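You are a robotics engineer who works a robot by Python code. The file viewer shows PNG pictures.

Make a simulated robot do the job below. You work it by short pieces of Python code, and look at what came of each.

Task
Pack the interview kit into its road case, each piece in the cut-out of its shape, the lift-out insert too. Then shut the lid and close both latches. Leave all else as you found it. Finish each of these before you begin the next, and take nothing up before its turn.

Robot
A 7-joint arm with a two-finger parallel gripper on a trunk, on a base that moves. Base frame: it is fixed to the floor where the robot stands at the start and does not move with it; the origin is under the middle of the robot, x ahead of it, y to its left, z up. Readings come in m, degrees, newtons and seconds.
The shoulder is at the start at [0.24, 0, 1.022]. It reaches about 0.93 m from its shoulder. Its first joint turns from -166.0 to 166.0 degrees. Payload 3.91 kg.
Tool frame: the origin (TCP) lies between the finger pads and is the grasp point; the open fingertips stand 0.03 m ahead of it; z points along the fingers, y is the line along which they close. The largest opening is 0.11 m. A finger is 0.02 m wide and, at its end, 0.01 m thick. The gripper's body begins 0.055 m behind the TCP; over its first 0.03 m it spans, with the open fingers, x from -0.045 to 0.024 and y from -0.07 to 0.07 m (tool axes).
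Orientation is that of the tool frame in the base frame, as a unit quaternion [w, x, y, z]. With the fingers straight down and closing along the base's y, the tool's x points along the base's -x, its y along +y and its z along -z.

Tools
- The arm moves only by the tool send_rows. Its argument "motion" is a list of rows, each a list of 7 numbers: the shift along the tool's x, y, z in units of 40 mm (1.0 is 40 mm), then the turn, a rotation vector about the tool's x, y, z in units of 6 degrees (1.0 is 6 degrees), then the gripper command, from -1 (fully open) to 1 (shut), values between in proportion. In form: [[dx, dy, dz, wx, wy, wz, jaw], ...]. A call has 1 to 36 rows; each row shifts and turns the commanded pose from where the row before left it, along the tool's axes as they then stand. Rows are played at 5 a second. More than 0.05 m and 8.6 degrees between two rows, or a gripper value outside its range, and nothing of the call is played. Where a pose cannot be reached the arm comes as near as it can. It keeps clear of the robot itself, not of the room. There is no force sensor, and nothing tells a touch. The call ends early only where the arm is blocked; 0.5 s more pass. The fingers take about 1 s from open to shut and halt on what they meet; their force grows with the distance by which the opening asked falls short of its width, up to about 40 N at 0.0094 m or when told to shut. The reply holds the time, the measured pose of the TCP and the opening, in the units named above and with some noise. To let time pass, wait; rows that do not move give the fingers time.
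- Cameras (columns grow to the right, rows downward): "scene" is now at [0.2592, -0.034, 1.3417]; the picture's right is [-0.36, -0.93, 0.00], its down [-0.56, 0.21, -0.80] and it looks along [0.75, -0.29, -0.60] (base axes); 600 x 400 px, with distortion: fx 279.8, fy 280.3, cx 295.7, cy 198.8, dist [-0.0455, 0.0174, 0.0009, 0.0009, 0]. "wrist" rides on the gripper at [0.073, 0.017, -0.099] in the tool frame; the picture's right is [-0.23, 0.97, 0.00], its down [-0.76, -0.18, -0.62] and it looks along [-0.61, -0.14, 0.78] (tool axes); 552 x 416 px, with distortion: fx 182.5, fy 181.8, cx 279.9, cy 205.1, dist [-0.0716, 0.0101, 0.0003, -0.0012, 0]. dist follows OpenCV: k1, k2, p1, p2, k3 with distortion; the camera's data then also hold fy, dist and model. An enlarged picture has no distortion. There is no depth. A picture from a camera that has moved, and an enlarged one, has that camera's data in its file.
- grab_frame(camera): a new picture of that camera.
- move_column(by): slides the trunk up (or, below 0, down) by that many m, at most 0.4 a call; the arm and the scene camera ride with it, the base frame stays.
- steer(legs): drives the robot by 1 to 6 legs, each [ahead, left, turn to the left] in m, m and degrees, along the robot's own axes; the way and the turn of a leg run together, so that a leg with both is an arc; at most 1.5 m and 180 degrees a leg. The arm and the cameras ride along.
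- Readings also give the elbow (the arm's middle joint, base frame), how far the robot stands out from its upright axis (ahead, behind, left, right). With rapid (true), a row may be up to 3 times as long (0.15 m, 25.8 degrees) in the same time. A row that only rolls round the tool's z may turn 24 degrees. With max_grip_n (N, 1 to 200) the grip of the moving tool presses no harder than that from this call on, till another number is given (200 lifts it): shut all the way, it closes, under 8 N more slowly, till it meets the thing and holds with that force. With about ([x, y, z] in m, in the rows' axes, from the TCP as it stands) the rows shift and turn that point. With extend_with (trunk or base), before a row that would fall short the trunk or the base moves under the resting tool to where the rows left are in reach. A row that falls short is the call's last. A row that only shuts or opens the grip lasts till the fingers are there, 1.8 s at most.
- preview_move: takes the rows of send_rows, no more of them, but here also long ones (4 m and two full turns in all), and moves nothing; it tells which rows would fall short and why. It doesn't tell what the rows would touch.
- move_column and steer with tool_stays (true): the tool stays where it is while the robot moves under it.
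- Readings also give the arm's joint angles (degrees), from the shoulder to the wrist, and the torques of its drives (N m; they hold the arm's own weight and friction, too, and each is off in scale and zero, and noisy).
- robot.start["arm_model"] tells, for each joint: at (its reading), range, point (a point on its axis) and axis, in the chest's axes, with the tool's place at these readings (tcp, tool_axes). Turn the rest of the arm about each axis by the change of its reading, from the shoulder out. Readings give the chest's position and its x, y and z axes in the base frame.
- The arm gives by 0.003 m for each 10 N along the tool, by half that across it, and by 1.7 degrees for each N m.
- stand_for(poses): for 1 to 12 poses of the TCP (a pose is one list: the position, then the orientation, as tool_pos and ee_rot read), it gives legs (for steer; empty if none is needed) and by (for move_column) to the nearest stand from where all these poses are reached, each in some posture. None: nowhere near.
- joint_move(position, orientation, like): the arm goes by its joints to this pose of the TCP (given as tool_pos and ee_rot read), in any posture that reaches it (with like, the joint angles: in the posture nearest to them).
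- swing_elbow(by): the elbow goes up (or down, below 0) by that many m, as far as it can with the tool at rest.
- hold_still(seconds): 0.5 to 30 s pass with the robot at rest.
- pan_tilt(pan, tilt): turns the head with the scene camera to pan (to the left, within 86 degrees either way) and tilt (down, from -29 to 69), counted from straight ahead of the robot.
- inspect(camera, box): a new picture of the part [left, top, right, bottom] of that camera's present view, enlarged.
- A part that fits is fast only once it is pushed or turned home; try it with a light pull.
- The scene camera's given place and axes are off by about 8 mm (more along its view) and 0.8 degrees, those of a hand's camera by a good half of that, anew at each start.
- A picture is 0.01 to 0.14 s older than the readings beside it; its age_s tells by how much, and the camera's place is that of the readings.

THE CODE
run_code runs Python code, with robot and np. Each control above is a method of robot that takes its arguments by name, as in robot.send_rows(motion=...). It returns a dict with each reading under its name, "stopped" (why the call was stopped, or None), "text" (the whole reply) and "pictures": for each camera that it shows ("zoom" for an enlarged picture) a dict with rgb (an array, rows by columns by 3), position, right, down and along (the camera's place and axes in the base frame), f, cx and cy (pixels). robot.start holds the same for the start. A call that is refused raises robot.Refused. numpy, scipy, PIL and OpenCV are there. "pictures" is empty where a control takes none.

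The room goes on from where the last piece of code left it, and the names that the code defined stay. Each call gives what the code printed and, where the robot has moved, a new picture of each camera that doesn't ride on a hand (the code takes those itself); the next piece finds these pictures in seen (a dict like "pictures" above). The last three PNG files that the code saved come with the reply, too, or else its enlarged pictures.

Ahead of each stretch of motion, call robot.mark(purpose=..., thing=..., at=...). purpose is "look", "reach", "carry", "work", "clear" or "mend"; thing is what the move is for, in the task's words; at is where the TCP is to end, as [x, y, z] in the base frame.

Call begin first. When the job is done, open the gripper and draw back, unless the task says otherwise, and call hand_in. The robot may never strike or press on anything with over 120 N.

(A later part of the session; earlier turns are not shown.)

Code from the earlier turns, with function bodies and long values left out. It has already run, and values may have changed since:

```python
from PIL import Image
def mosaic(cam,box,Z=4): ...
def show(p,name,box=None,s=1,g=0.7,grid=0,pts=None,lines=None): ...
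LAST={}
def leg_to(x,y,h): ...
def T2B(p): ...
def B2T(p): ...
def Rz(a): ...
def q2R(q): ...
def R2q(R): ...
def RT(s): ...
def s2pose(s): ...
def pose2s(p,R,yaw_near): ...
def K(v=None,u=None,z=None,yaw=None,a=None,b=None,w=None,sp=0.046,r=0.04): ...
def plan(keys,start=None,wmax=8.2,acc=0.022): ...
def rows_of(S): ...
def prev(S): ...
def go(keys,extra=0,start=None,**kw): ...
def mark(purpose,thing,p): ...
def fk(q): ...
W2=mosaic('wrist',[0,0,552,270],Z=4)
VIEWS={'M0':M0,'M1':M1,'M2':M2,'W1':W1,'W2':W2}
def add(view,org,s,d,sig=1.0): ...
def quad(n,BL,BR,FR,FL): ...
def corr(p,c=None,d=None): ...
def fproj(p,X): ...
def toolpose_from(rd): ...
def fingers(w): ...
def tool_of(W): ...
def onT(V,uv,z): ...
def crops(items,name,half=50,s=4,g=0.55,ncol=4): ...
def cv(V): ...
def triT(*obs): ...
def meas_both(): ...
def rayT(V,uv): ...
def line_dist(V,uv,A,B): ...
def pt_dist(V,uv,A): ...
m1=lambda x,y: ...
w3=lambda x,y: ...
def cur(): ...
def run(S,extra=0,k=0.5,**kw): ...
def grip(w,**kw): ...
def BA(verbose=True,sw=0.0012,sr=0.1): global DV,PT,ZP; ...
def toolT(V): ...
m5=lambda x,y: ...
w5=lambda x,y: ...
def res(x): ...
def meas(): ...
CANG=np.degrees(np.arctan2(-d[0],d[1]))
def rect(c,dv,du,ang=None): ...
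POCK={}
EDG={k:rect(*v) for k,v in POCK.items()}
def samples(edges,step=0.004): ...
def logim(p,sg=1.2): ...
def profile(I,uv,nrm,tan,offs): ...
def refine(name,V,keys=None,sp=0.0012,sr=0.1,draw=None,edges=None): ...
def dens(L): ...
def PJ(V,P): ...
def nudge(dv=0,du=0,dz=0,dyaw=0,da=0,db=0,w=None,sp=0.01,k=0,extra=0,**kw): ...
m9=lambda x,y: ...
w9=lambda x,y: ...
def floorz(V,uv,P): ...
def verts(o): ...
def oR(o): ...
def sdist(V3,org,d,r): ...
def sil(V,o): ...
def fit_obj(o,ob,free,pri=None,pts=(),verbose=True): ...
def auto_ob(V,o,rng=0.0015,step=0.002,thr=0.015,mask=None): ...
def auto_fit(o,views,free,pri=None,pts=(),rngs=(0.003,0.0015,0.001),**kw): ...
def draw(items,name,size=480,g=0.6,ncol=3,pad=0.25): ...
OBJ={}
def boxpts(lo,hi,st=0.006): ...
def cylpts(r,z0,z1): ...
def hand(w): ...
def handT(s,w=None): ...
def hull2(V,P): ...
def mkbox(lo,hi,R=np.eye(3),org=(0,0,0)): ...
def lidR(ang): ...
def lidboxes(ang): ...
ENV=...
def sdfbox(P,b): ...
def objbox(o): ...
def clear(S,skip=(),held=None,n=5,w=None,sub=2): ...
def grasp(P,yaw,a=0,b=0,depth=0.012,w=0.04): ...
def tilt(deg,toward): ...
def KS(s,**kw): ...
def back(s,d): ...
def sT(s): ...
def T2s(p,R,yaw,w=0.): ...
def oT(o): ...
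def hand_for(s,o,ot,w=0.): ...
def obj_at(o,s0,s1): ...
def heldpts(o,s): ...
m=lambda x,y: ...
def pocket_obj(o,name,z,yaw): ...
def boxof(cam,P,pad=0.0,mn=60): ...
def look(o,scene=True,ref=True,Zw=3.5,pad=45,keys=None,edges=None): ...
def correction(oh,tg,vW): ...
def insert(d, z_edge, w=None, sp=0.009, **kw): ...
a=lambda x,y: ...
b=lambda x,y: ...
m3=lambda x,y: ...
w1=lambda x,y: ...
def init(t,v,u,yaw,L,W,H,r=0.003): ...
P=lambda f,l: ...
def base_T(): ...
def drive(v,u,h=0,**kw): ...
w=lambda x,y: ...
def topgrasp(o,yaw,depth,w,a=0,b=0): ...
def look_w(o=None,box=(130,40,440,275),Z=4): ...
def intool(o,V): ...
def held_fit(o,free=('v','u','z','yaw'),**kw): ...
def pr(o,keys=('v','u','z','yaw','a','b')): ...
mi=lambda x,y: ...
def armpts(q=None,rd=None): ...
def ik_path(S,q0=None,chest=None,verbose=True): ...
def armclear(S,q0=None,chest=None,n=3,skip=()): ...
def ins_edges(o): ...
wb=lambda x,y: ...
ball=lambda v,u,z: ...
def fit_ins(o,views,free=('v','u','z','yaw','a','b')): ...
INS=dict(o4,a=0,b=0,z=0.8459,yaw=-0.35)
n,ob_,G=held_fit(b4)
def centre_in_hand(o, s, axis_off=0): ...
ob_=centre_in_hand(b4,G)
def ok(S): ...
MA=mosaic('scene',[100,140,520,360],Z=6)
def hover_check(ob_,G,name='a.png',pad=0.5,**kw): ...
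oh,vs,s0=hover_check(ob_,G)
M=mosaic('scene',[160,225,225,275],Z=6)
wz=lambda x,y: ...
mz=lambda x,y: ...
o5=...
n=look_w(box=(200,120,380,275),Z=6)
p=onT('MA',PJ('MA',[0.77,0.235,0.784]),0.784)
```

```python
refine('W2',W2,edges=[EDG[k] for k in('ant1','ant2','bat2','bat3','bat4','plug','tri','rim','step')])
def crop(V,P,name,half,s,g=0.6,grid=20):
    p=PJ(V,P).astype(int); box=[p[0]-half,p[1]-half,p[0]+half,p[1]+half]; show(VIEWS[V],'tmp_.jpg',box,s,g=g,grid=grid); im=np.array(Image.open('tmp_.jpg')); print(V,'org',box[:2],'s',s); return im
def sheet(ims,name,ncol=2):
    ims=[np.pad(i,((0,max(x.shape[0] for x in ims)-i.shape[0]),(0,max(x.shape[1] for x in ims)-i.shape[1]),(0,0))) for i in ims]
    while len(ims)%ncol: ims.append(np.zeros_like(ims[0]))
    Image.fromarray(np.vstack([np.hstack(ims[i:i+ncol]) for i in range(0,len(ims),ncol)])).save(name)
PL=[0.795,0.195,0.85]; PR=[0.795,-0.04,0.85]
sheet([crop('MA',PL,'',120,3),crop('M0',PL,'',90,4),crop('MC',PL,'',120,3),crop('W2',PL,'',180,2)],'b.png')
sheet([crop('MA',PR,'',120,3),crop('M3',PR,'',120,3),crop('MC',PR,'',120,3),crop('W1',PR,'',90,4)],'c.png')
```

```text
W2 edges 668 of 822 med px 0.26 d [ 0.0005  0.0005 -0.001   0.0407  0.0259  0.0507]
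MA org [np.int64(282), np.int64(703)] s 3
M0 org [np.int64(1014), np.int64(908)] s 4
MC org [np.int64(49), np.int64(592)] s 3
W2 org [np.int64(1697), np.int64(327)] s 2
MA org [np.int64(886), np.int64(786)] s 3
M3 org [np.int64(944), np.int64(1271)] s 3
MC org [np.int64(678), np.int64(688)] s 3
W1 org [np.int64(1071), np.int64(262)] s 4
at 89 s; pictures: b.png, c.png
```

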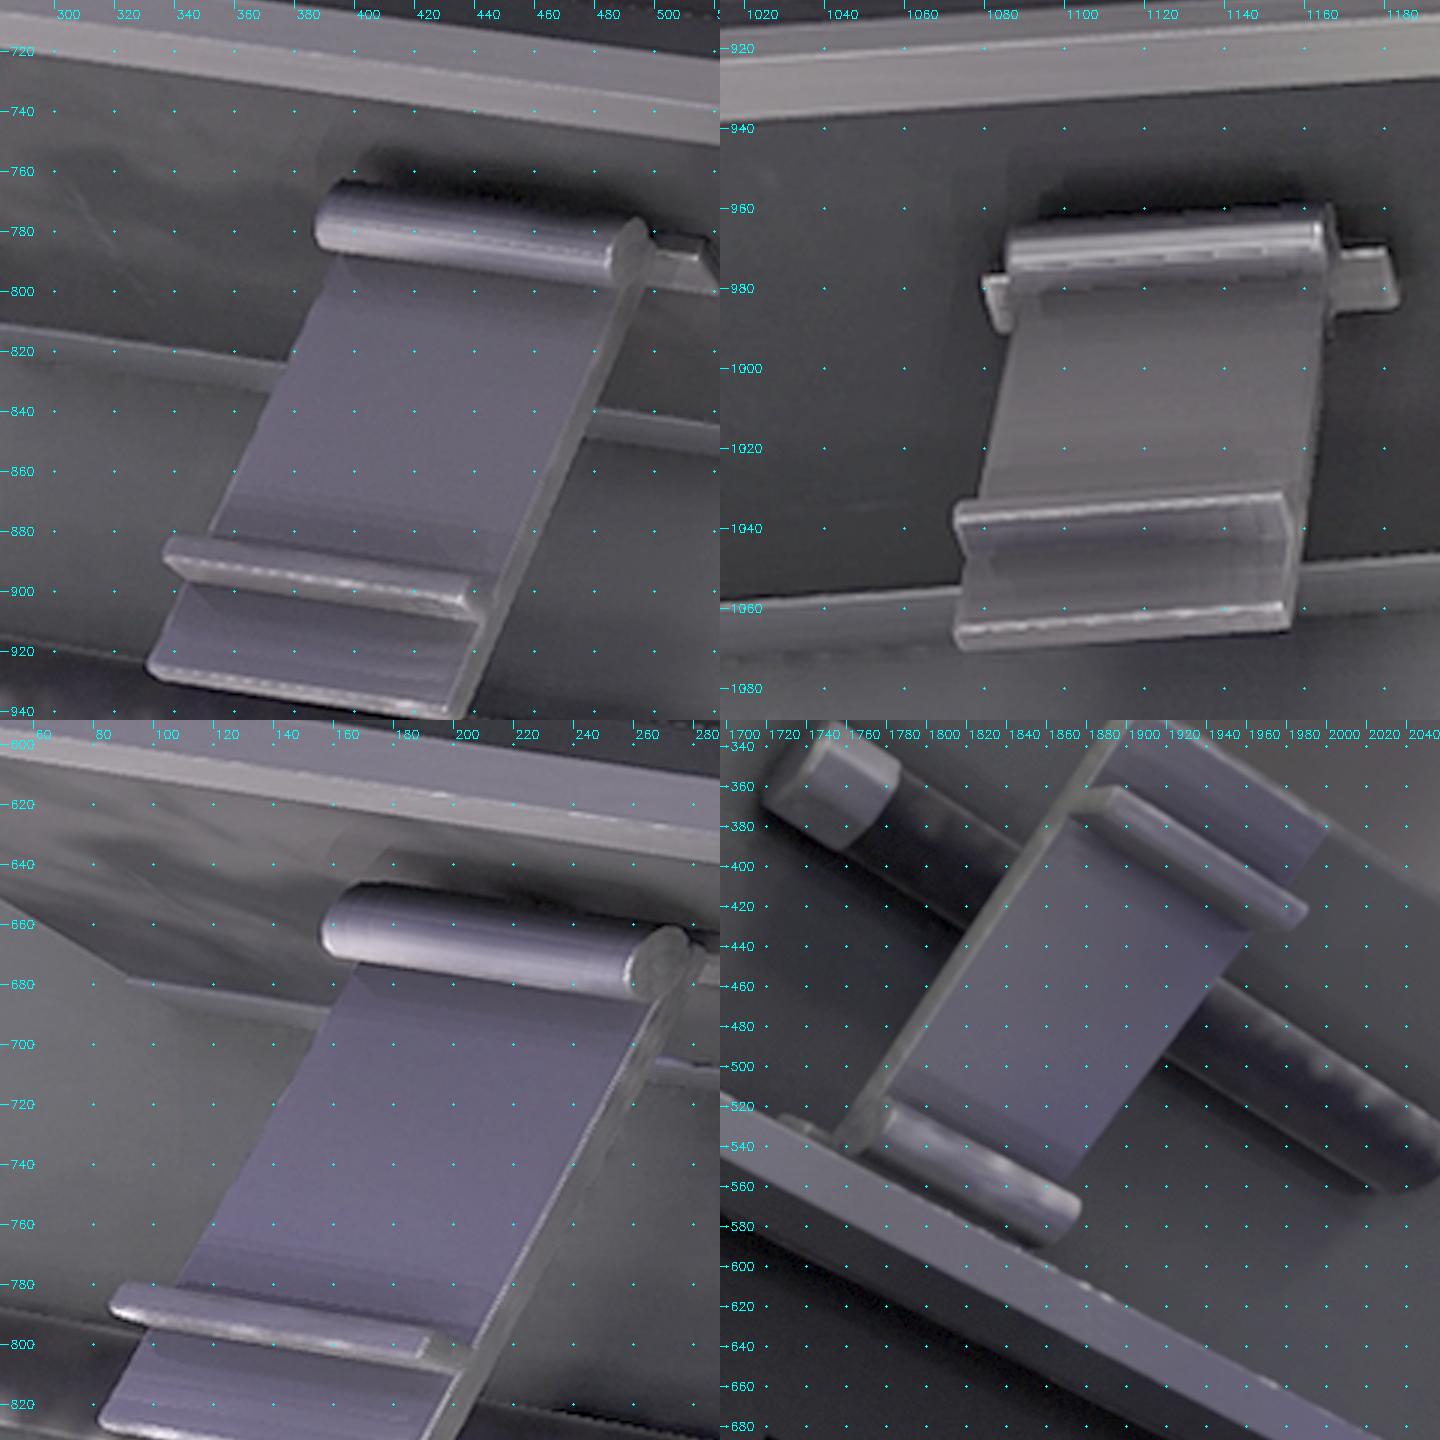

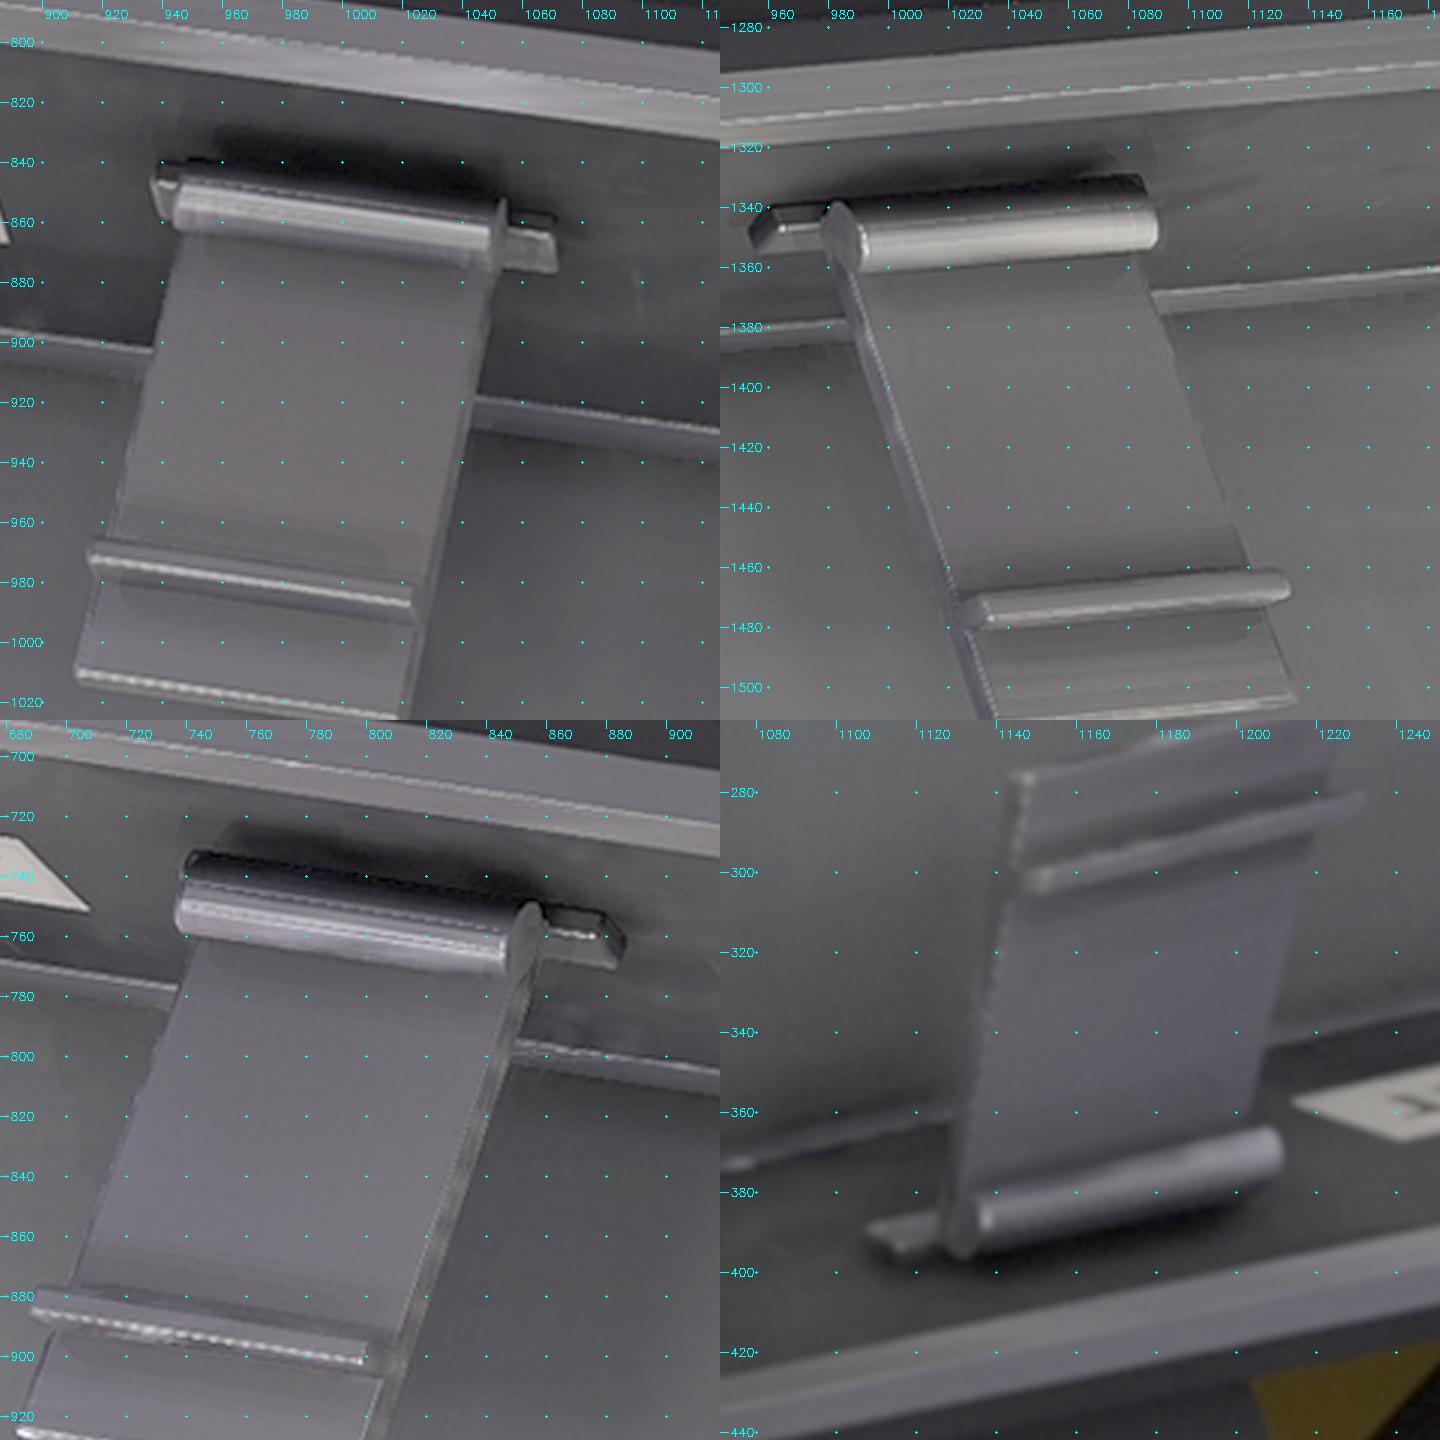

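```python
def S_(V,org,s,off): return lambda x,y:(V,np.array(org)+(np.array([x,y])-off)/s)
a1=S_('MA',(282,703),3,(0,0));a2=S_('M0',(1014,908),4,(720,0));a3=S_('MC',(49,592),3,(0,720));a4=S_('W2',(1697,327),2,(720,720))
print('L tip left',triT(a1(150,664),a2(957,632),a3(102,1418),a4(1328,828)))
print('L tip right',triT(a1(447,711),a2(1284,607)))
print('L hook left',triT(a1(166,551),a2(958,516),a3(112,1306),a4(1304,909)))
print('L hook right',triT(a1(466,598),a2(1282,494),a3(420,1352),a4(1112,790)))
print('L barrel right end centre',triT(a1(627,254),a3(657,962),a4(868,1127)))
b1=S_('MA',(886,786),3,(0,0));b2=S_('M3',(944,1271),3,(720,0));b3=S_('MC',(678,688),3,(0,720));b4_=S_('W1',(1071,262),4,(720,720))
print('R hook left',triT(b1(92,557),b2(988,618),b3(34,1310),b4_(1363,797)))
print('R hook right',triT(b1(410,602),b2(1288,590),b3(362,1360),b4_(1040,880)))
print('R tip left',triT(b1(78,672),b3(20,1431)), 'R tip right',triT(b1(396,715),b2(1296,697),b4_(1022,776)))
print('R barrel',triT(b1(497,233),b3(523,945),b4_(965,1228)))
```

```text
L tip left (array([0.756 , 0.2056, 0.8437]), np.float64(1.1))
L tip right (array([0.7553, 0.1663, 0.8443]), np.float64(0.3))
L hook left (array([0.7664, 0.2052, 0.8526]), np.float64(0.8))
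L hook right (array([0.7663, 0.1664, 0.8525]), np.float64(0.8))
L barrel right end centre (array([0.8128, 0.1665, 0.8524]), np.float64(0.5))
R hook left (array([ 0.7657, -0.0144,  0.8524]), np.float64(0.8))
R hook right (array([ 0.7658, -0.0529,  0.8525]), np.float64(0.8))
R tip left (array([ 0.7552, -0.0144,  0.844 ]), np.float64(0.6)) R tip right (array([ 0.7552, -0.0529,  0.8439]), np.float64(1.7))
R barrel (array([ 0.8118, -0.0537,  0.8532]), np.float64(0.8))
at 89 s; pictures: none, as the robot has not moved
```

```python
ENV['latchL']=mkbox((.754,.165,.840),(.82,.207,.858)); ENV['latchR']=mkbox((.754,-.054,.840),(.82,-.013,.858))
o=OBJ['ant1']; ax=Rz(o['yaw'])[:,0]; tl=35
def rodgrasp(o,along,yaw,tl=0,toward=0,low=0.0015,w=0.026):
    ax=Rz(o['yaw'])[:,0]; s=np.array([0,0,0,yaw,*tilt(tl,toward),w]); R=RT(s)
    tipc=np.array([o['v'],o['u'],o['z']+low+0.01*np.sin(np.radians(tl))])+ax*along; s[:3]=tipc-R[:,2]*0.03; return s
g=rodgrasp(o,0.036,o['yaw'],tl,o['yaw']); print(g)
c=cur(); c[6]=0.034
keys=[KS(back(c,0.03)+[0,0,0.015,0,0,0,0],sp=0.03,r=0.02),K(0.79,0.24,0.955,135,-20,-18,0.03,r=0.05),KS(back(g,0.08)+[-0.012,0,0,0,0,0,0],r=0.035),KS(back(g,0.025),r=0.01),KS(g,sp=0.012)]
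S=plan(keys,start=c); clear(S[1:],skip=['ant1'],n=7); armclear(S); print(ok(S))
tg=pocket_obj(o,'ant2',0.863,90+CANG); h=hand_for(g,o,tg,0.02); print(h); clear(h,n=4); ik_path(h);Image.new('RGB',(8,8)).save('z.png')
```

```text
[  0.7718   0.2882   0.8094  88.6855 -34.9908   0.8029   0.026 ]
clear: [(('fing', 'table'), 1.5, 16.0), (('body', 'caseL'), 10.7, 16.0), (('body', 'caseF'), 10.7, 16.0), (('fing', 'caseF'), 15.6, 10.0), (('fing', 'caseL'), 16.5, 10.0), (('fing', 'bat4'), 17.7, 0.0), (('body', 'foamF'), 24.3, 16.0)]
ik end q [-78.  78. 100.  75.  68.  95. 119.] max err 0.0001
arm: [(('fore', 'caseF'), 109, 17), (('fore', 'caseL'), 109, 17), (('fore', 'foamF'), 134, 17)] elbow end [0.475 0.22  1.059]
OK
[  0.9155   0.2238   0.8948  89.8329 -34.9999   0.1021   0.02  ]
clear: [(('fing', 'foamF'), 1.7, 0.0), (('fing', 'bat1'), 13.8, 0.0), (('fing', 'insert'), 34.3, 0.0), (('fing', 'caseL'), 37.8, 0.0)]
ik end q [-61.  76.  83.  73.  71. 101. 101.] max err 0.0001
at 89 s; pictures: scene, z.png
```

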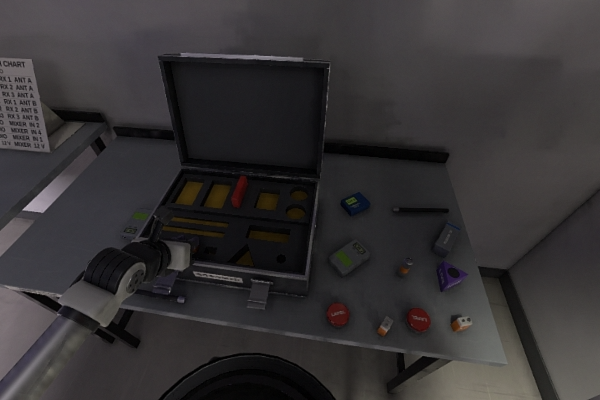

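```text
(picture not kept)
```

```python
mark('clear','9 V battery',[0.83,0.15,0.95]); grip(0.034)
mark('reach','antenna',g); go(keys)
n=look_w(box=(40,0,520,275),Z=3.5); refine(n,VIEWS[n],edges=[EDG['rim'],EDG['bat2'],EDG['ant2']],sp=0.0015); print(toolT(n))
o1=auto_fit(OBJ['ant1'],[n],['v','u','yaw']); intool(o1,n); draw([(n,o1)],'a.png',size=900,pad=0.1)
M=mosaic('scene',[130,200,250,310],Z=6); VIEWS['Mz']=M; DV.pop('Mz'); show(M,'b.png',None,1.3,g=0.6,lines=[sil('Mz',OBJ['bat4']),sil('Mz',OBJ['bat1'])])
```

```text
grip: t 89.3 width 0.0341 at [  0.8495   0.1494   0.9125 180.1444  -0.3241 -46.7017] 
t 93.8 rows 17 at [  0.7715   0.287    0.8119  88.7587 -35.1823   0.912 ] err mm [-0.3 -1.2  2.5] deg [ 0.07 -0.19  0.11] width 0.0258 
  q [-77.7, 77.7, 98.7, 74.5, 68.9, 95.7, 119.2] elbow [0.475 0.219 1.056] tau [0.56, 19.09, -8.55, 2.06, -0.73, 0.47, -0.01]
W42 edges 42 of 49 med px 0.1 d [-0.0004  0.0018 -0.0002  0.0113  0.0659 -0.0002]
[  0.7723   0.2884   0.8117  88.7906 -35.1705   0.9921]
{'v': (0.7709, 0.0), 'u': (0.2349, 0.0001), 'yaw': (88.8174, 0.0336)} n 184 med mm 0.26 max 1.0
top centre in tool mm [27.8  0.1 53.4] yaw obj-tool 0.03
at 94 s; pictures: scene, a.png, b.png
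```

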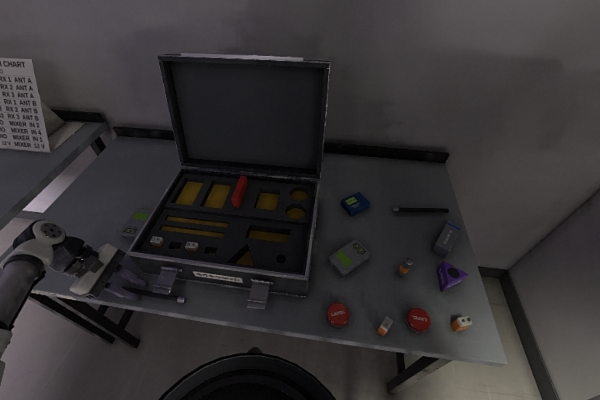

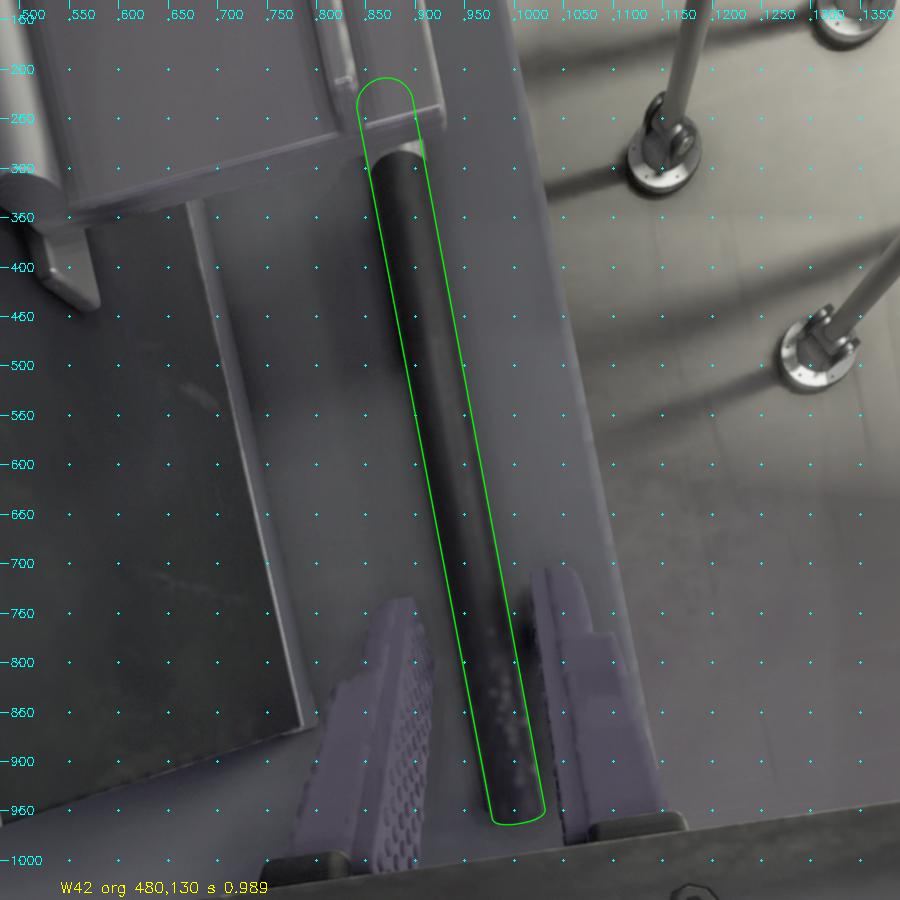

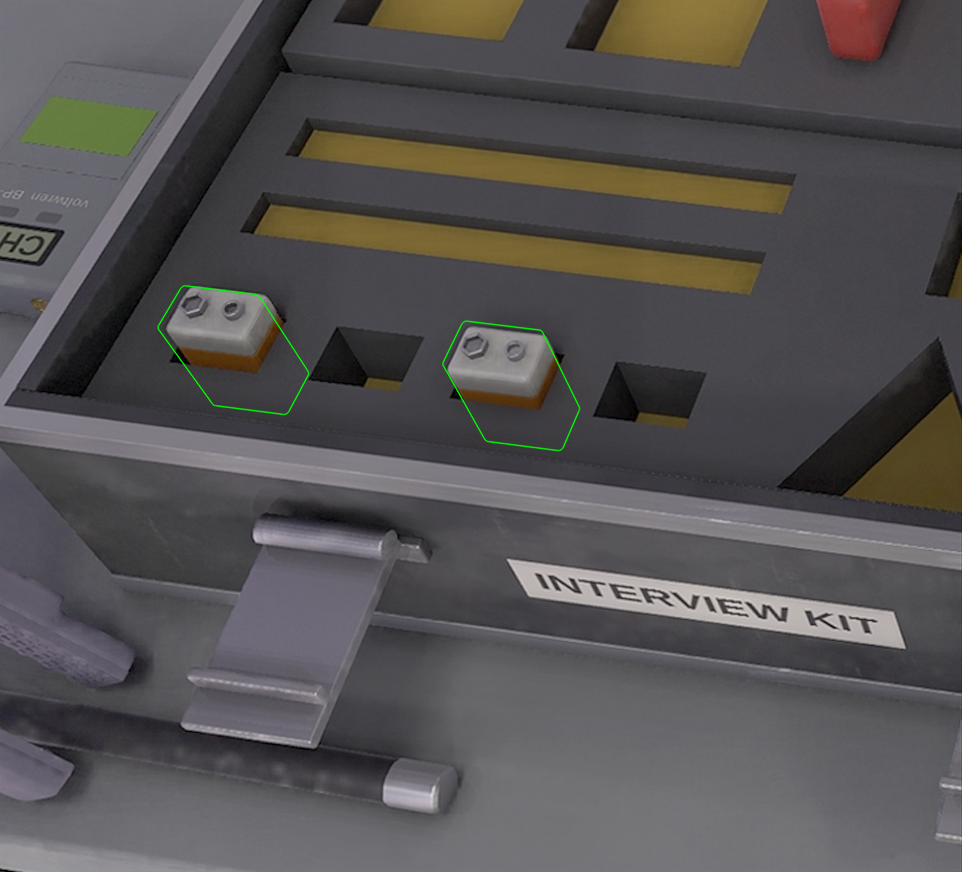

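```python
nudge(dz=-0.0018,w=0.018)
w_=grip(0)
n=look_w(box=(40,0,520,275),Z=3.5); refine(n,VIEWS[n],edges=[EDG['rim'],EDG['bat2'],EDG['ant2']],sp=0.0015); G=np.r_[toolT(n),0]; print(G)
ob_=auto_fit(o1,[n],['v','u','yaw']); intool(ob_,n); del OBJ['ant1']
tg=pocket_obj(ob_,'ant2',0.8628+0.022,90+CANG); h=hand_for(G,ob_,tg)
c=cur(); keys=[K(c[0]-0.004,None,c[2]+0.015,sp=0.02,r=0.01),K(0.735,0.292,0.86,r=0.02),K(0.745,0.28,0.945,r=0.04),KS(h,z=0.95,r=0.025),KS(h,sp=0.02)]
S=plan(keys); clear(S,held=heldpts(ob_,G),w=0.013,n=6); print(ok(S))
if abs(w_-0.012)<0.003:
    mark('carry','antenna',h-[0,0,0.022,0,0,0,0]); run(S)
    oh,vs,s0=hover_check(ob_,G,pad=0.12,keys=['ant1','bat2','bat4','plug','tri','rim','ip1','ip2']); print(POCK['ant2'][0])
```

```text
t 94.5 rows 1 at [  0.7715   0.2881   0.8103  88.8031 -35.1755   0.8144] err mm [-0.2  0.5  1.4] deg [ 0.08 -0.09 -0.04] width 0.0178 
  q [-77.6, 77.5, 98.8, 74.3, 69.0, 95.6, 119.3] elbow [0.475 0.221 1.058] tau [-0.16, 18.52, -7.61, 2.81, -0.5, 0.38, 0.0]
grip: t 95.3 width 0.0124 at [  0.7714   0.2883   0.8103  88.8103 -35.1957   0.7871] 
W43 edges 36 of 44 med px 0.09 d [-0.0008  0.0007 -0.0006  0.0237  0.0034 -0.0058]
[  0.7726   0.2887   0.8104  88.8744 -35.1551   0.7833   0.    ]
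{'v': (0.7715, 0.0), 'u': (0.2349, 0.0002), 'yaw': (88.4498, 0.0368)} n 177 med mm 0.26 max 0.9
top centre in tool mm [28.8 -0.  52.4] yaw obj-tool -0.42
clear: [(('held', 'table'), -1.7, 0.0), (('fing', 'table'), 0.9, 0.0), (('held', 'latchL'), 7.9, 2.5), (('body', 'caseL'), 10.2, 0.0), (('body', 'caseF'), 10.2, 0.0), (('held', 'caseL'), 18.9, 10.0)]
OK
t 97.7 rows 10 at [  0.9155   0.2226   0.9159  90.2501 -35.2001  -0.064 ] err mm [ 0.4 -1.7 -1.7] deg [-0.01 -0.04  0.  ] width 0.0124 
  q [-61.7, 83.9, 91.2, 73.3, 61.1, 95.1, 102.3] elbow [0.574 0.226 1.106] tau [0.6, 20.71, -8.77, 2.36, -0.74, 0.13, 0.05]
W44 edges 415 of 514 med px 0.35 d [-0.0021  0.002   0.0002  0.1979 -0.0153  0.1317]
M44 edges 493 of 530 med px 0.22 d [ 0.0001  0.0003  0.0006  0.0263 -0.0208  0.0043]
{'v': 0.9163, 'u': 0.1697, 'z': 0.8832, 'yaw': 89.737, 'a': -0.2895, 'b': 0.2123}
[0.9153 0.1706 0.8627]
at 98 s; pictures: scene, a.png
```

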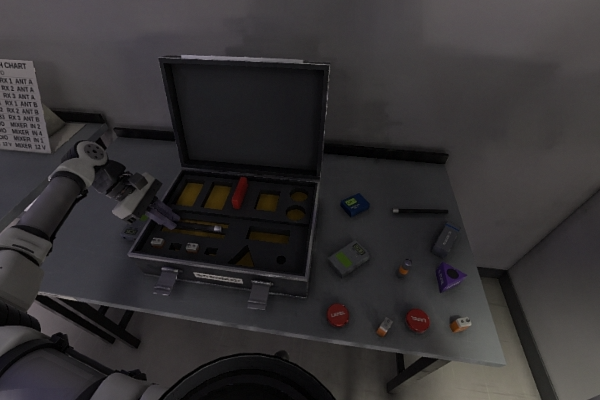

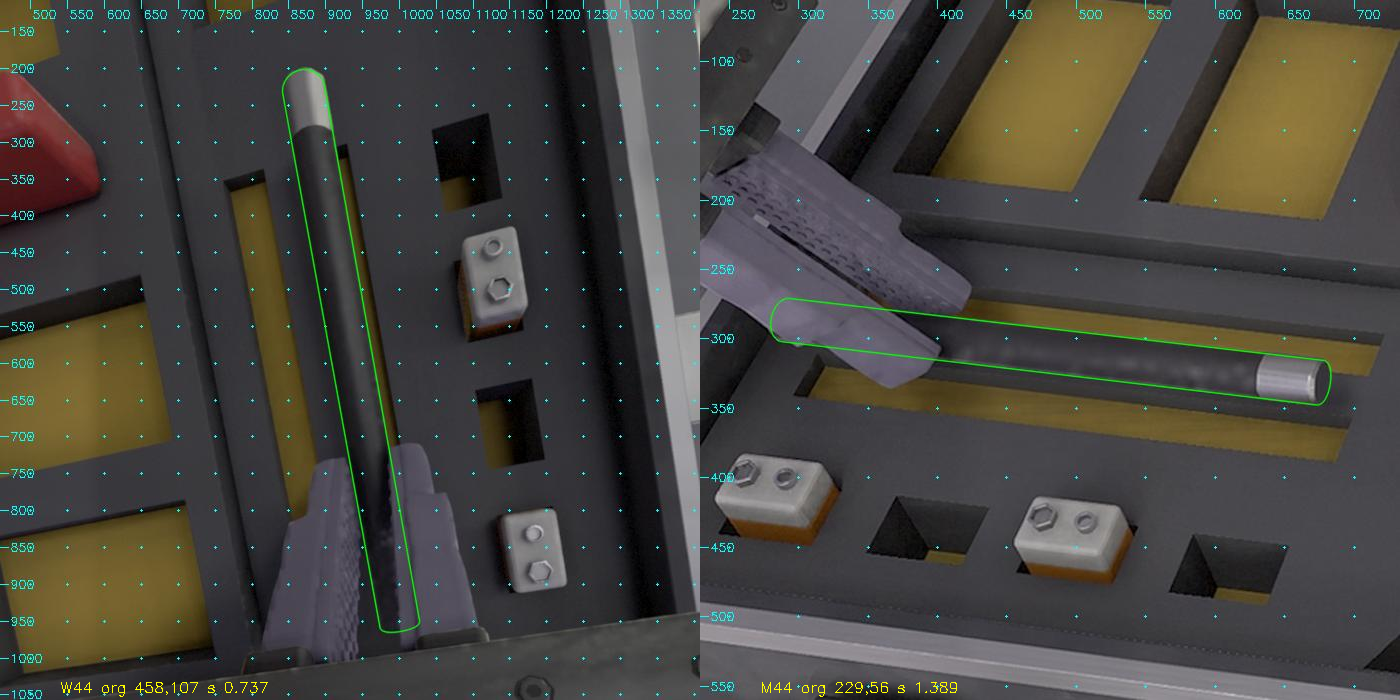

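```python
oh=auto_fit(oh,vs,['v','u','z','yaw','a'],rngs=(0.0015,0.001))
def lowest(s,w): return handT(np.r_[s[:6],w])['fing'][:,2].min()
dz_tip=lowest(s0,0.0125)-oh['z']; print('tip above rod bottom',dz_tip)
tg=pocket_obj(oh,'ant2',0.8628+0.0005-dz_tip,90+CANG); d=correction(oh,tg,vs[0])
insert(d,oh['z']-0.8628,sp=0.008)
vs=look(tg,keys=['ant1','bat2','bat4','plug','tri','rim','ip1','ip2']); ot=obj_at(oh,s0,np.r_[toolT(vs[0]),0]); ot=auto_fit(ot,vs,['v','u','z','yaw'],rngs=(0.0015,0.001)); print(POCK['ant2'][0]); draw([(v,ot) for v in vs],'a.png',size=700,pad=0.1)
```

```text
{'v': (0.9159, 0.0), 'u': (0.1698, 0.0001), 'z': (0.8839, 0.0001), 'yaw': (89.7878, 0.0358), 'a': (-0.1613, 0.0806)} n 345 med mm 0.09 max 1.0
tip above rod bottom 0.0015025375860595602
delta mm [ -0.7   0.7 -22. ] deg [-0.02  0.16 -0.21]
t 98.7 rows 3 at [  0.9135   0.2247   0.8957  90.154  -34.7827  -0.4329] err mm [-1.1  0.4  0.9] deg [-0.08  0.24 -0.16] width 0.0124 
  q [-61.9, 82.4, 92.2, 72.9, 62.7, 93.7, 103.7] elbow [0.571 0.223 1.094] tau [0.64, 19.13, -8.09, 2.24, -0.56, 0.12, 0.0]
W45 edges 384 of 437 med px 0.5 d [-0.0005  0.0004  0.0005  0.1357 -0.0344  0.1337]
M45 edges 479 of 492 med px 0.24 d [ 0.0001  0.0002  0.0008  0.014  -0.0301  0.0142]
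{'v': (0.9147, 0.0), 'u': (0.1721, 0.0001), 'z': (0.8626, 0.0001), 'yaw': (89.7562, 0.0283)} n 344 med mm 0.27 max 0.9
[0.9153 0.1706 0.8627]
at 99 s; pictures: scene, a.png
```

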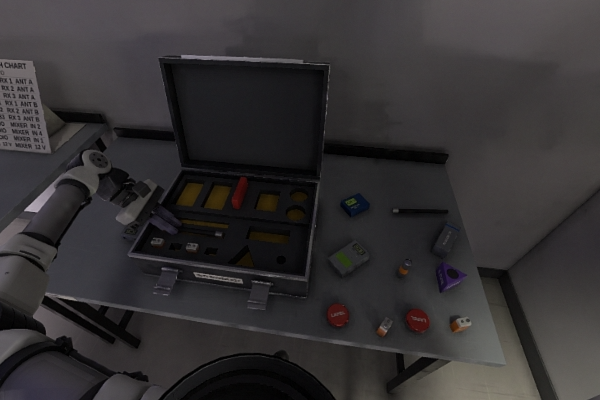

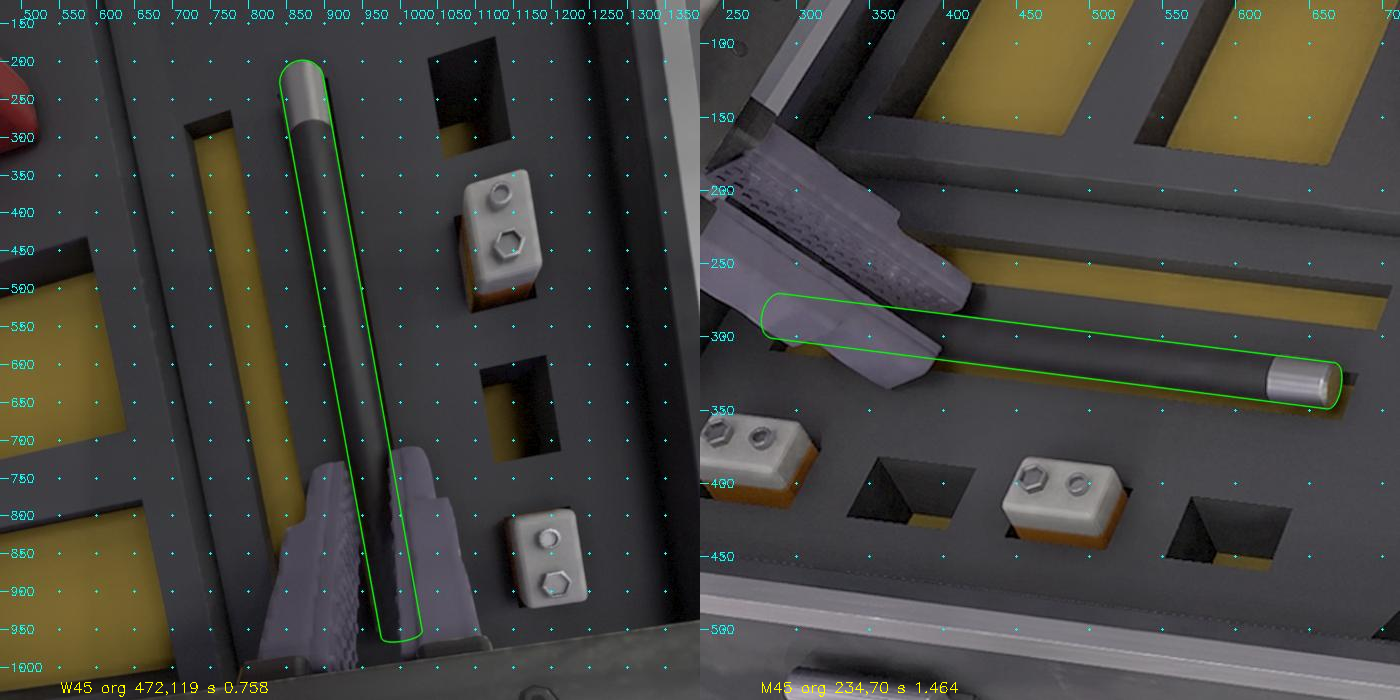

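```python
nudge(0.0004,-0.0013,-0.0008)
mark('clear','antenna',[0.915,0.25,0.94]); grip(0.022)
OBJ['ant1']=pocket_obj(ot,'ant2',0.857,90+CANG)
o=OBJ['bp1']; o.update(L=0.099,W=0.0585,H=0.0256,v=0.9635); g=topgrasp(o,180+o['yaw'],0.012,0.074)
c=cur(); keys=[KS(back(c,0.035)+[0,0,0.01,0,0,0,0],sp=0.03,r=0.02),K(0.945,0.345,0.955,145,-10,0,0.07,r=0.04),KS(g,z=0.89,r=0.025),KS(g,z=0.84,r=0.01),KS(g,sp=0.015)]
S=plan(keys); clear(S[1:],n=5); armclear(S); print(ok(S))
mark('reach','bodypack',g); run(S)
n=look_w(); o1=auto_fit(o,[n],['v','u','yaw']); intool(o1,n); draw([(n,o1)],'a.png',size=600,pad=0.2)
M=mosaic('scene',[140,195,250,260],Z=6); refine('Mz',M,keys=['ant1','bat2','bat4','rim','ip1','ip2']); a_=auto_fit(OBJ['ant1'],['Mz'],['v','u','yaw'],rngs=(0.002,0.001)); show(M,'b.png',None,2,g=0.6)
```

```text
t 99.1 rows 1 at [  0.9143   0.2237   0.8961  90.1237 -34.687   -0.4193] err mm [-0.7  0.8  2.2] deg [-0.11  0.33 -0.14] width 0.0124 
  q [-61.7, 82.4, 92.3, 72.9, 62.8, 93.6, 103.6] elbow [0.573 0.224 1.096] tau [1.3, 19.54, -8.02, 1.95, -0.71, 0.02, 0.06]
grip: t 100.1 width 0.022 at [  0.9148   0.224    0.8952  90.1172 -34.7268  -0.2256] 
clear: [(('fing', 'bp1'), 7.7, 14.0), (('fing', 'ant1'), 8.8, 0.0), (('fing', 'table'), 13.6, 15.0), (('fing', 'foamF'), 15.0, 0.0), (('fing', 'bat1'), 17.9, 0.0)]
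ik end q [-47.  88. 110.  48.  78.  74.  26.] max err 0.0002
arm: [(('fore', 'caseL'), 121, 16), (('fore', 'caseF'), 135, 16), (('fore', 'insert'), 138, 16)] elbow end [0.662 0.201 1.118]
OK
t 103.9 rows 16 at [  0.9629   0.3796   0.8205 178.3101  -0.0186  -0.2536] err mm [-0.6  1.3 -0.7] deg [-0.   -0.02 -0.25] width 0.0741 
  q [-47.1, 87.2, 108.4, 48.2, 79.5, 74.3, 26.7] elbow [0.659 0.201 1.118] tau [0.63, 24.01, -6.56, 0.23, -0.13, -0.07, -0.12]
{'v': (0.9633, 0.0), 'u': (0.3782, 0.0), 'yaw': (-1.5009, 0.0673)} n 169 med mm 0.14 max 0.9
top centre in tool mm [ 0.1  0.8 17.5] yaw obj-tool 0.04
Mz edges 250 of 250 med px 0.3 d [-0.0002  0.0001  0.0007  0.0157 -0.0159 -0.0175]
{'v': (0.9148, 0.0), 'u': (0.1705, 0.0001), 'yaw': (89.3662, 0.043)} n 174 med mm 0.22 max 1.0
at 104 s; pictures: scene, a.png, b.png
```

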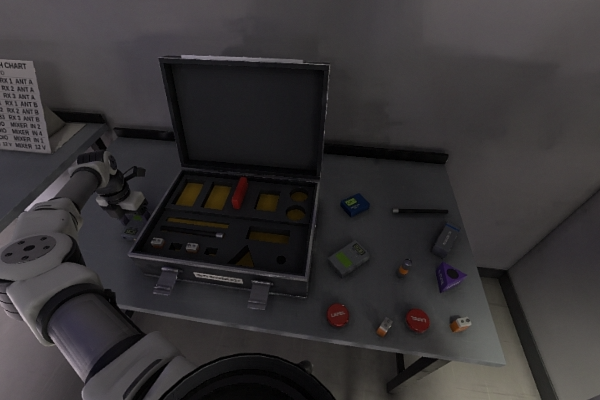

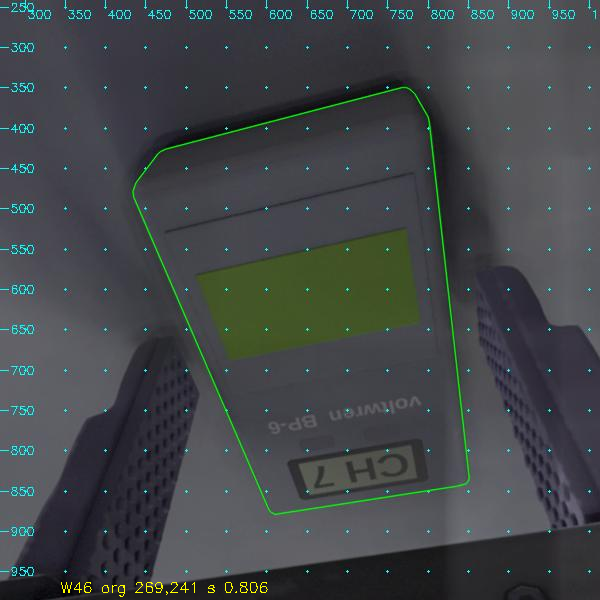

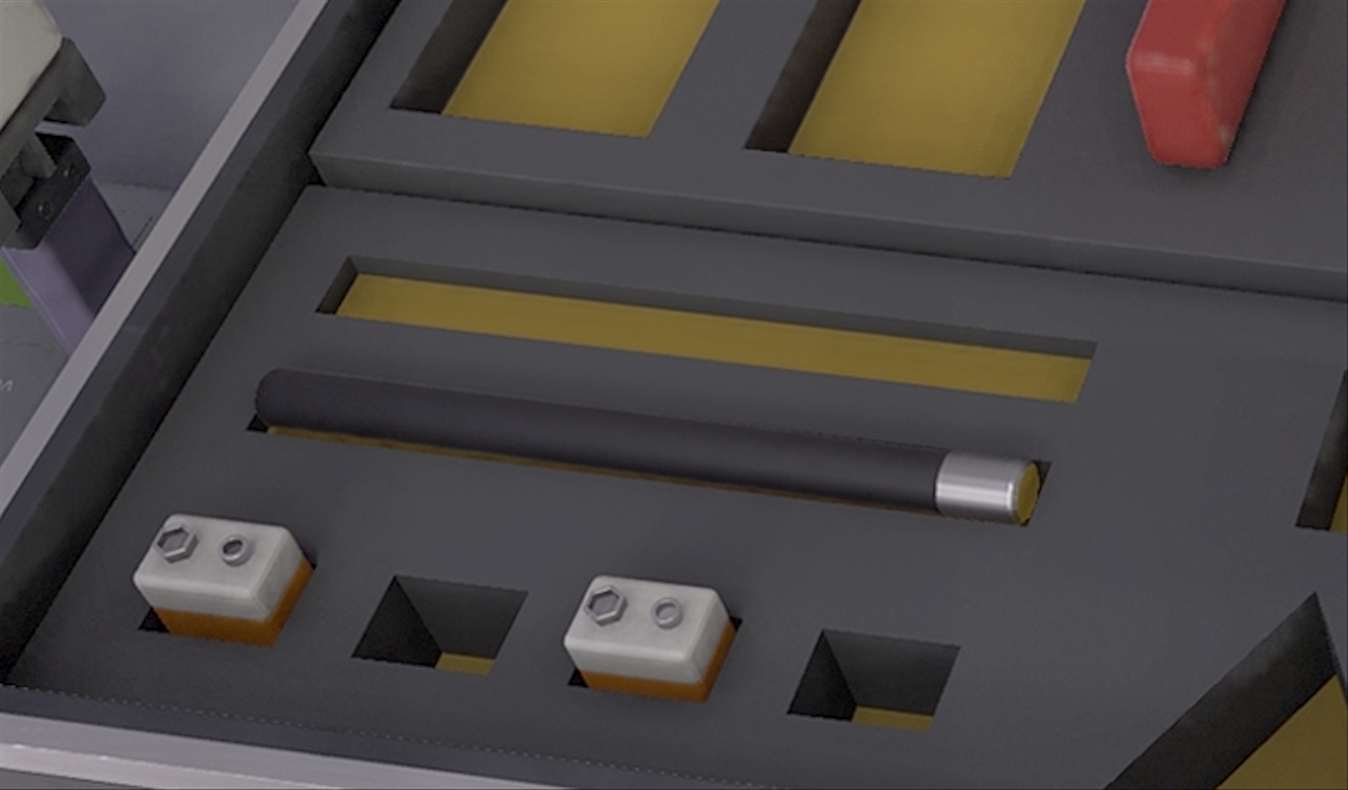

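```python
for k in('ant2','bat3'): EDG.pop(k,None)
def pick_and_hover(key,o1,wexp,pocket,ztop,yaw_t,mid,thing,zlift=None,hover=0.018,sink=0.02,free=('v','u'),go_=True,**kw):
    global ob_,G,h,oh,vs,s0,S
    w_=grip(0); n=look_w(); G=np.r_[toolT(n),0]
    ob_=centre_in_hand(o1,G) if o1['t'] in('box',) else dict(o1)
    ob_=auto_fit(ob_,[n],list(free),rngs=(0.0015,0.001)); intool(ob_,n); OBJ.pop(key,None)
    tg=pocket_obj(ob_,pocket,ztop+hover,yaw_t); h=hand_for(G,ob_,tg); print('hover',h)
    keys=mid(cur(),h)+[KS(h,sp=0.025)]; S=plan(keys); clear(S[1:],held=heldpts(ob_,G),w=w_,n=5); armclear(S); t=ok(S); print(t)
    if go_ and abs(w_-wexp)<0.003 and t=='OK':
        mark('carry',thing,h-[0,0,hover+sink,0,0,0,0]); run(S); oh,vs,s0=hover_check(ob_,G,**kw); print(POCK[pocket][0])
pick_and_hover('bp1',o1,0.058,'p1',0.8719,INS['yaw'],lambda c,h:[K(None,c[1]+0.003,0.955,r=0.035),KS(h,z=0.96,r=0.015)],'bodypack',pad=0.25)
```

```text
grip: t 104.9 width 0.0585 at [  0.963    0.3806   0.8215 178.2055  -0.0586  -0.2259] 
{'v': (0.9635, 0.0001), 'u': (0.38, 0.0)} n 154 med mm 0.31 max 1.0
top centre in tool mm [ 1.2 -0.3 18.5] yaw obj-tool -0.0
hover [  1.0406   0.2295   0.934  179.6503  -0.1385  -0.2277   0.    ]
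clear: [(('held', 'table'), 14.4, 0.0), (('held', 'caseL'), 16.2, 8.0), (('held', 'insert'), 17.9, 8.0), (('held', 'caseB'), 18.7, 8.0), (('fing', 'caseL'), 21.5, 8.0)]
ik end q [-43.  99. 105.  69.  76.  80.   2.] max err 0.0002
arm: [(('fore', 'lidL'), 102, 9), (('fore', 'lidF'), 107, 8), (('fore', 'lidlip'), 110, 8)] elbow end [0.685 0.188 1.193]
OK
t 107.1 rows 9 at [  1.0415   0.2307   0.9355 179.6932  -0.3316  -0.0082] err mm [0.9 1.2 1.6] deg [ 0.04 -0.19  0.22] width 0.0585 
  q [-42.3, 99.8, 105.2, 68.1, 74.8, 79.8, 2.3] elbow [0.685 0.187 1.194] tau [0.54, 22.73, -8.7, -0.82, -0.05, -0.02, -0.07]
W48 edges 416 of 673 med px 0.49 d [-0.      0.001  -0.0001  0.0481 -0.1519 -0.023 ]
M48 edges 380 of 423 med px 0.23 d [-0.0001  0.0001  0.0005  0.0281 -0.0151 -0.0398]
{'v': 1.0432, 'u': 0.2302, 'z': 0.892, 'yaw': -0.363, 'a': -0.066, 'b': 0.1784}
[1.0419 0.2298 0.8719]
at 107 s; pictures: scene, a.png
```

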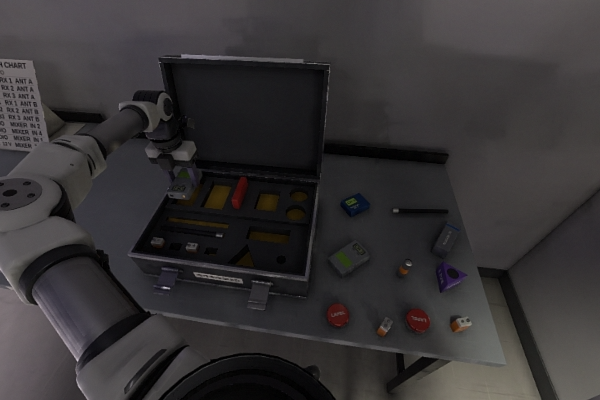

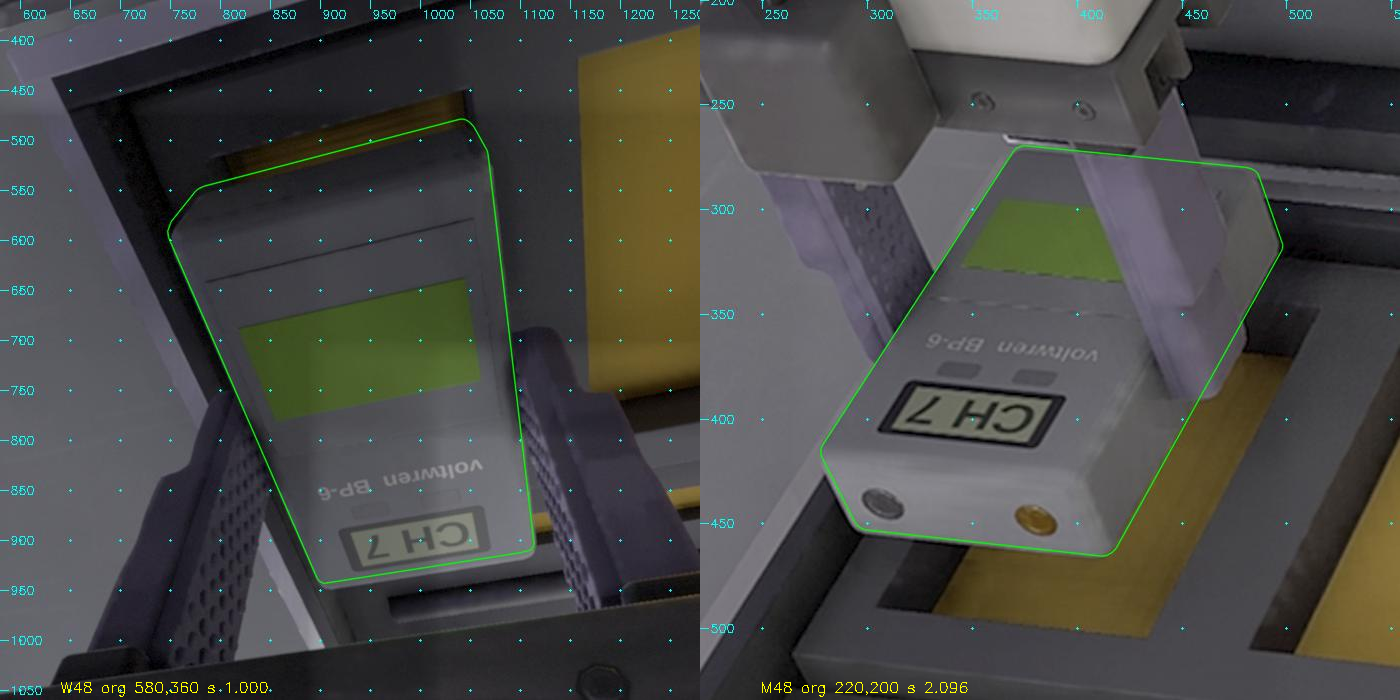

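```python
def put(pocket,ztop,zfloor,yaw_t,free=('v','u','z','yaw'),pri=None,tipgap=0.001,pad=0.25,keys=None,fit=True,bias=(0,0),sp=0.009):
    global oh,vs,ot
    if fit: oh=auto_fit(oh,vs,list(free),pri=pri or {'yaw':(oh['yaw'],0.3)},rngs=(0.0018,0.001))
    dz_tip=lowest(s0,LAST['width'])-oh['z']; zt=max(zfloor+0.0003,ztop+tipgap-dz_tip); print('tip above bottom',round(dz_tip,4),'drop',round(zt-zfloor,4))
    tg=pocket_obj(oh,pocket,zt,yaw_t); tg['v']+=bias[0];tg['u']+=bias[1]; d=correction(oh,tg,vs[0]); tau=LAST['joint torques'][1]
    insert(d,oh['z']-ztop,sp=sp)
    vs=look(tg,keys=keys); ot=obj_at(oh,s0,np.r_[toolT(vs[0]),0]); pr(ot); print('pocket',POCK[pocket][0],'z aim',round(zt,4),'dtau',round(LAST['joint torques'][1]-tau,2)); draw([(v,ot) for v in vs],'a.png',size=600,pad=pad)
put('p1',0.8719,0.8541,INS['yaw'])
```

```text
{'v': (1.042, 0.0), 'u': (0.2301, 0.0), 'z': (0.8924, 0.0001), 'yaw': (-0.3414, 0.0552)} n 310 med mm 0.2 max 1.3
tip above bottom 0.0135 drop 0.0053
delta mm [ -0.2  -0.4 -33. ] deg [-0.01  0.07 -0.18]
t 108.2 rows 4 at [  1.0416   0.2312   0.904  179.692    0.1622  -0.48  ] err mm [0.7 1.4 2.3] deg [ 0.03  0.33 -0.18] width 0.0585 
  q [-42.2, 97.5, 106.9, 68.4, 76.8, 76.8, 1.8] elbow [0.69 0.19 1.18] tau [0.55, 20.74, -7.47, 0.11, -0.18, 0.05, -0.07]
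W49 edges 372 of 535 med px 0.55 d [ 0.001   0.0004 -0.0005  0.2289 -0.1821 -0.0764]
M49 edges 436 of 470 med px 0.28 d [-0.0001  0.0003  0.0006  0.0319  0.0007 -0.0111]
{'v': 1.0423, 'u': 0.2311, 'z': 0.8607, 'yaw': -0.3201, 'a': 0.4051, 'b': -0.4463}
pocket [1.0419 0.2298 0.8719] z aim 0.8594 dtau -1.99
at 108 s; pictures: scene, a.png
```

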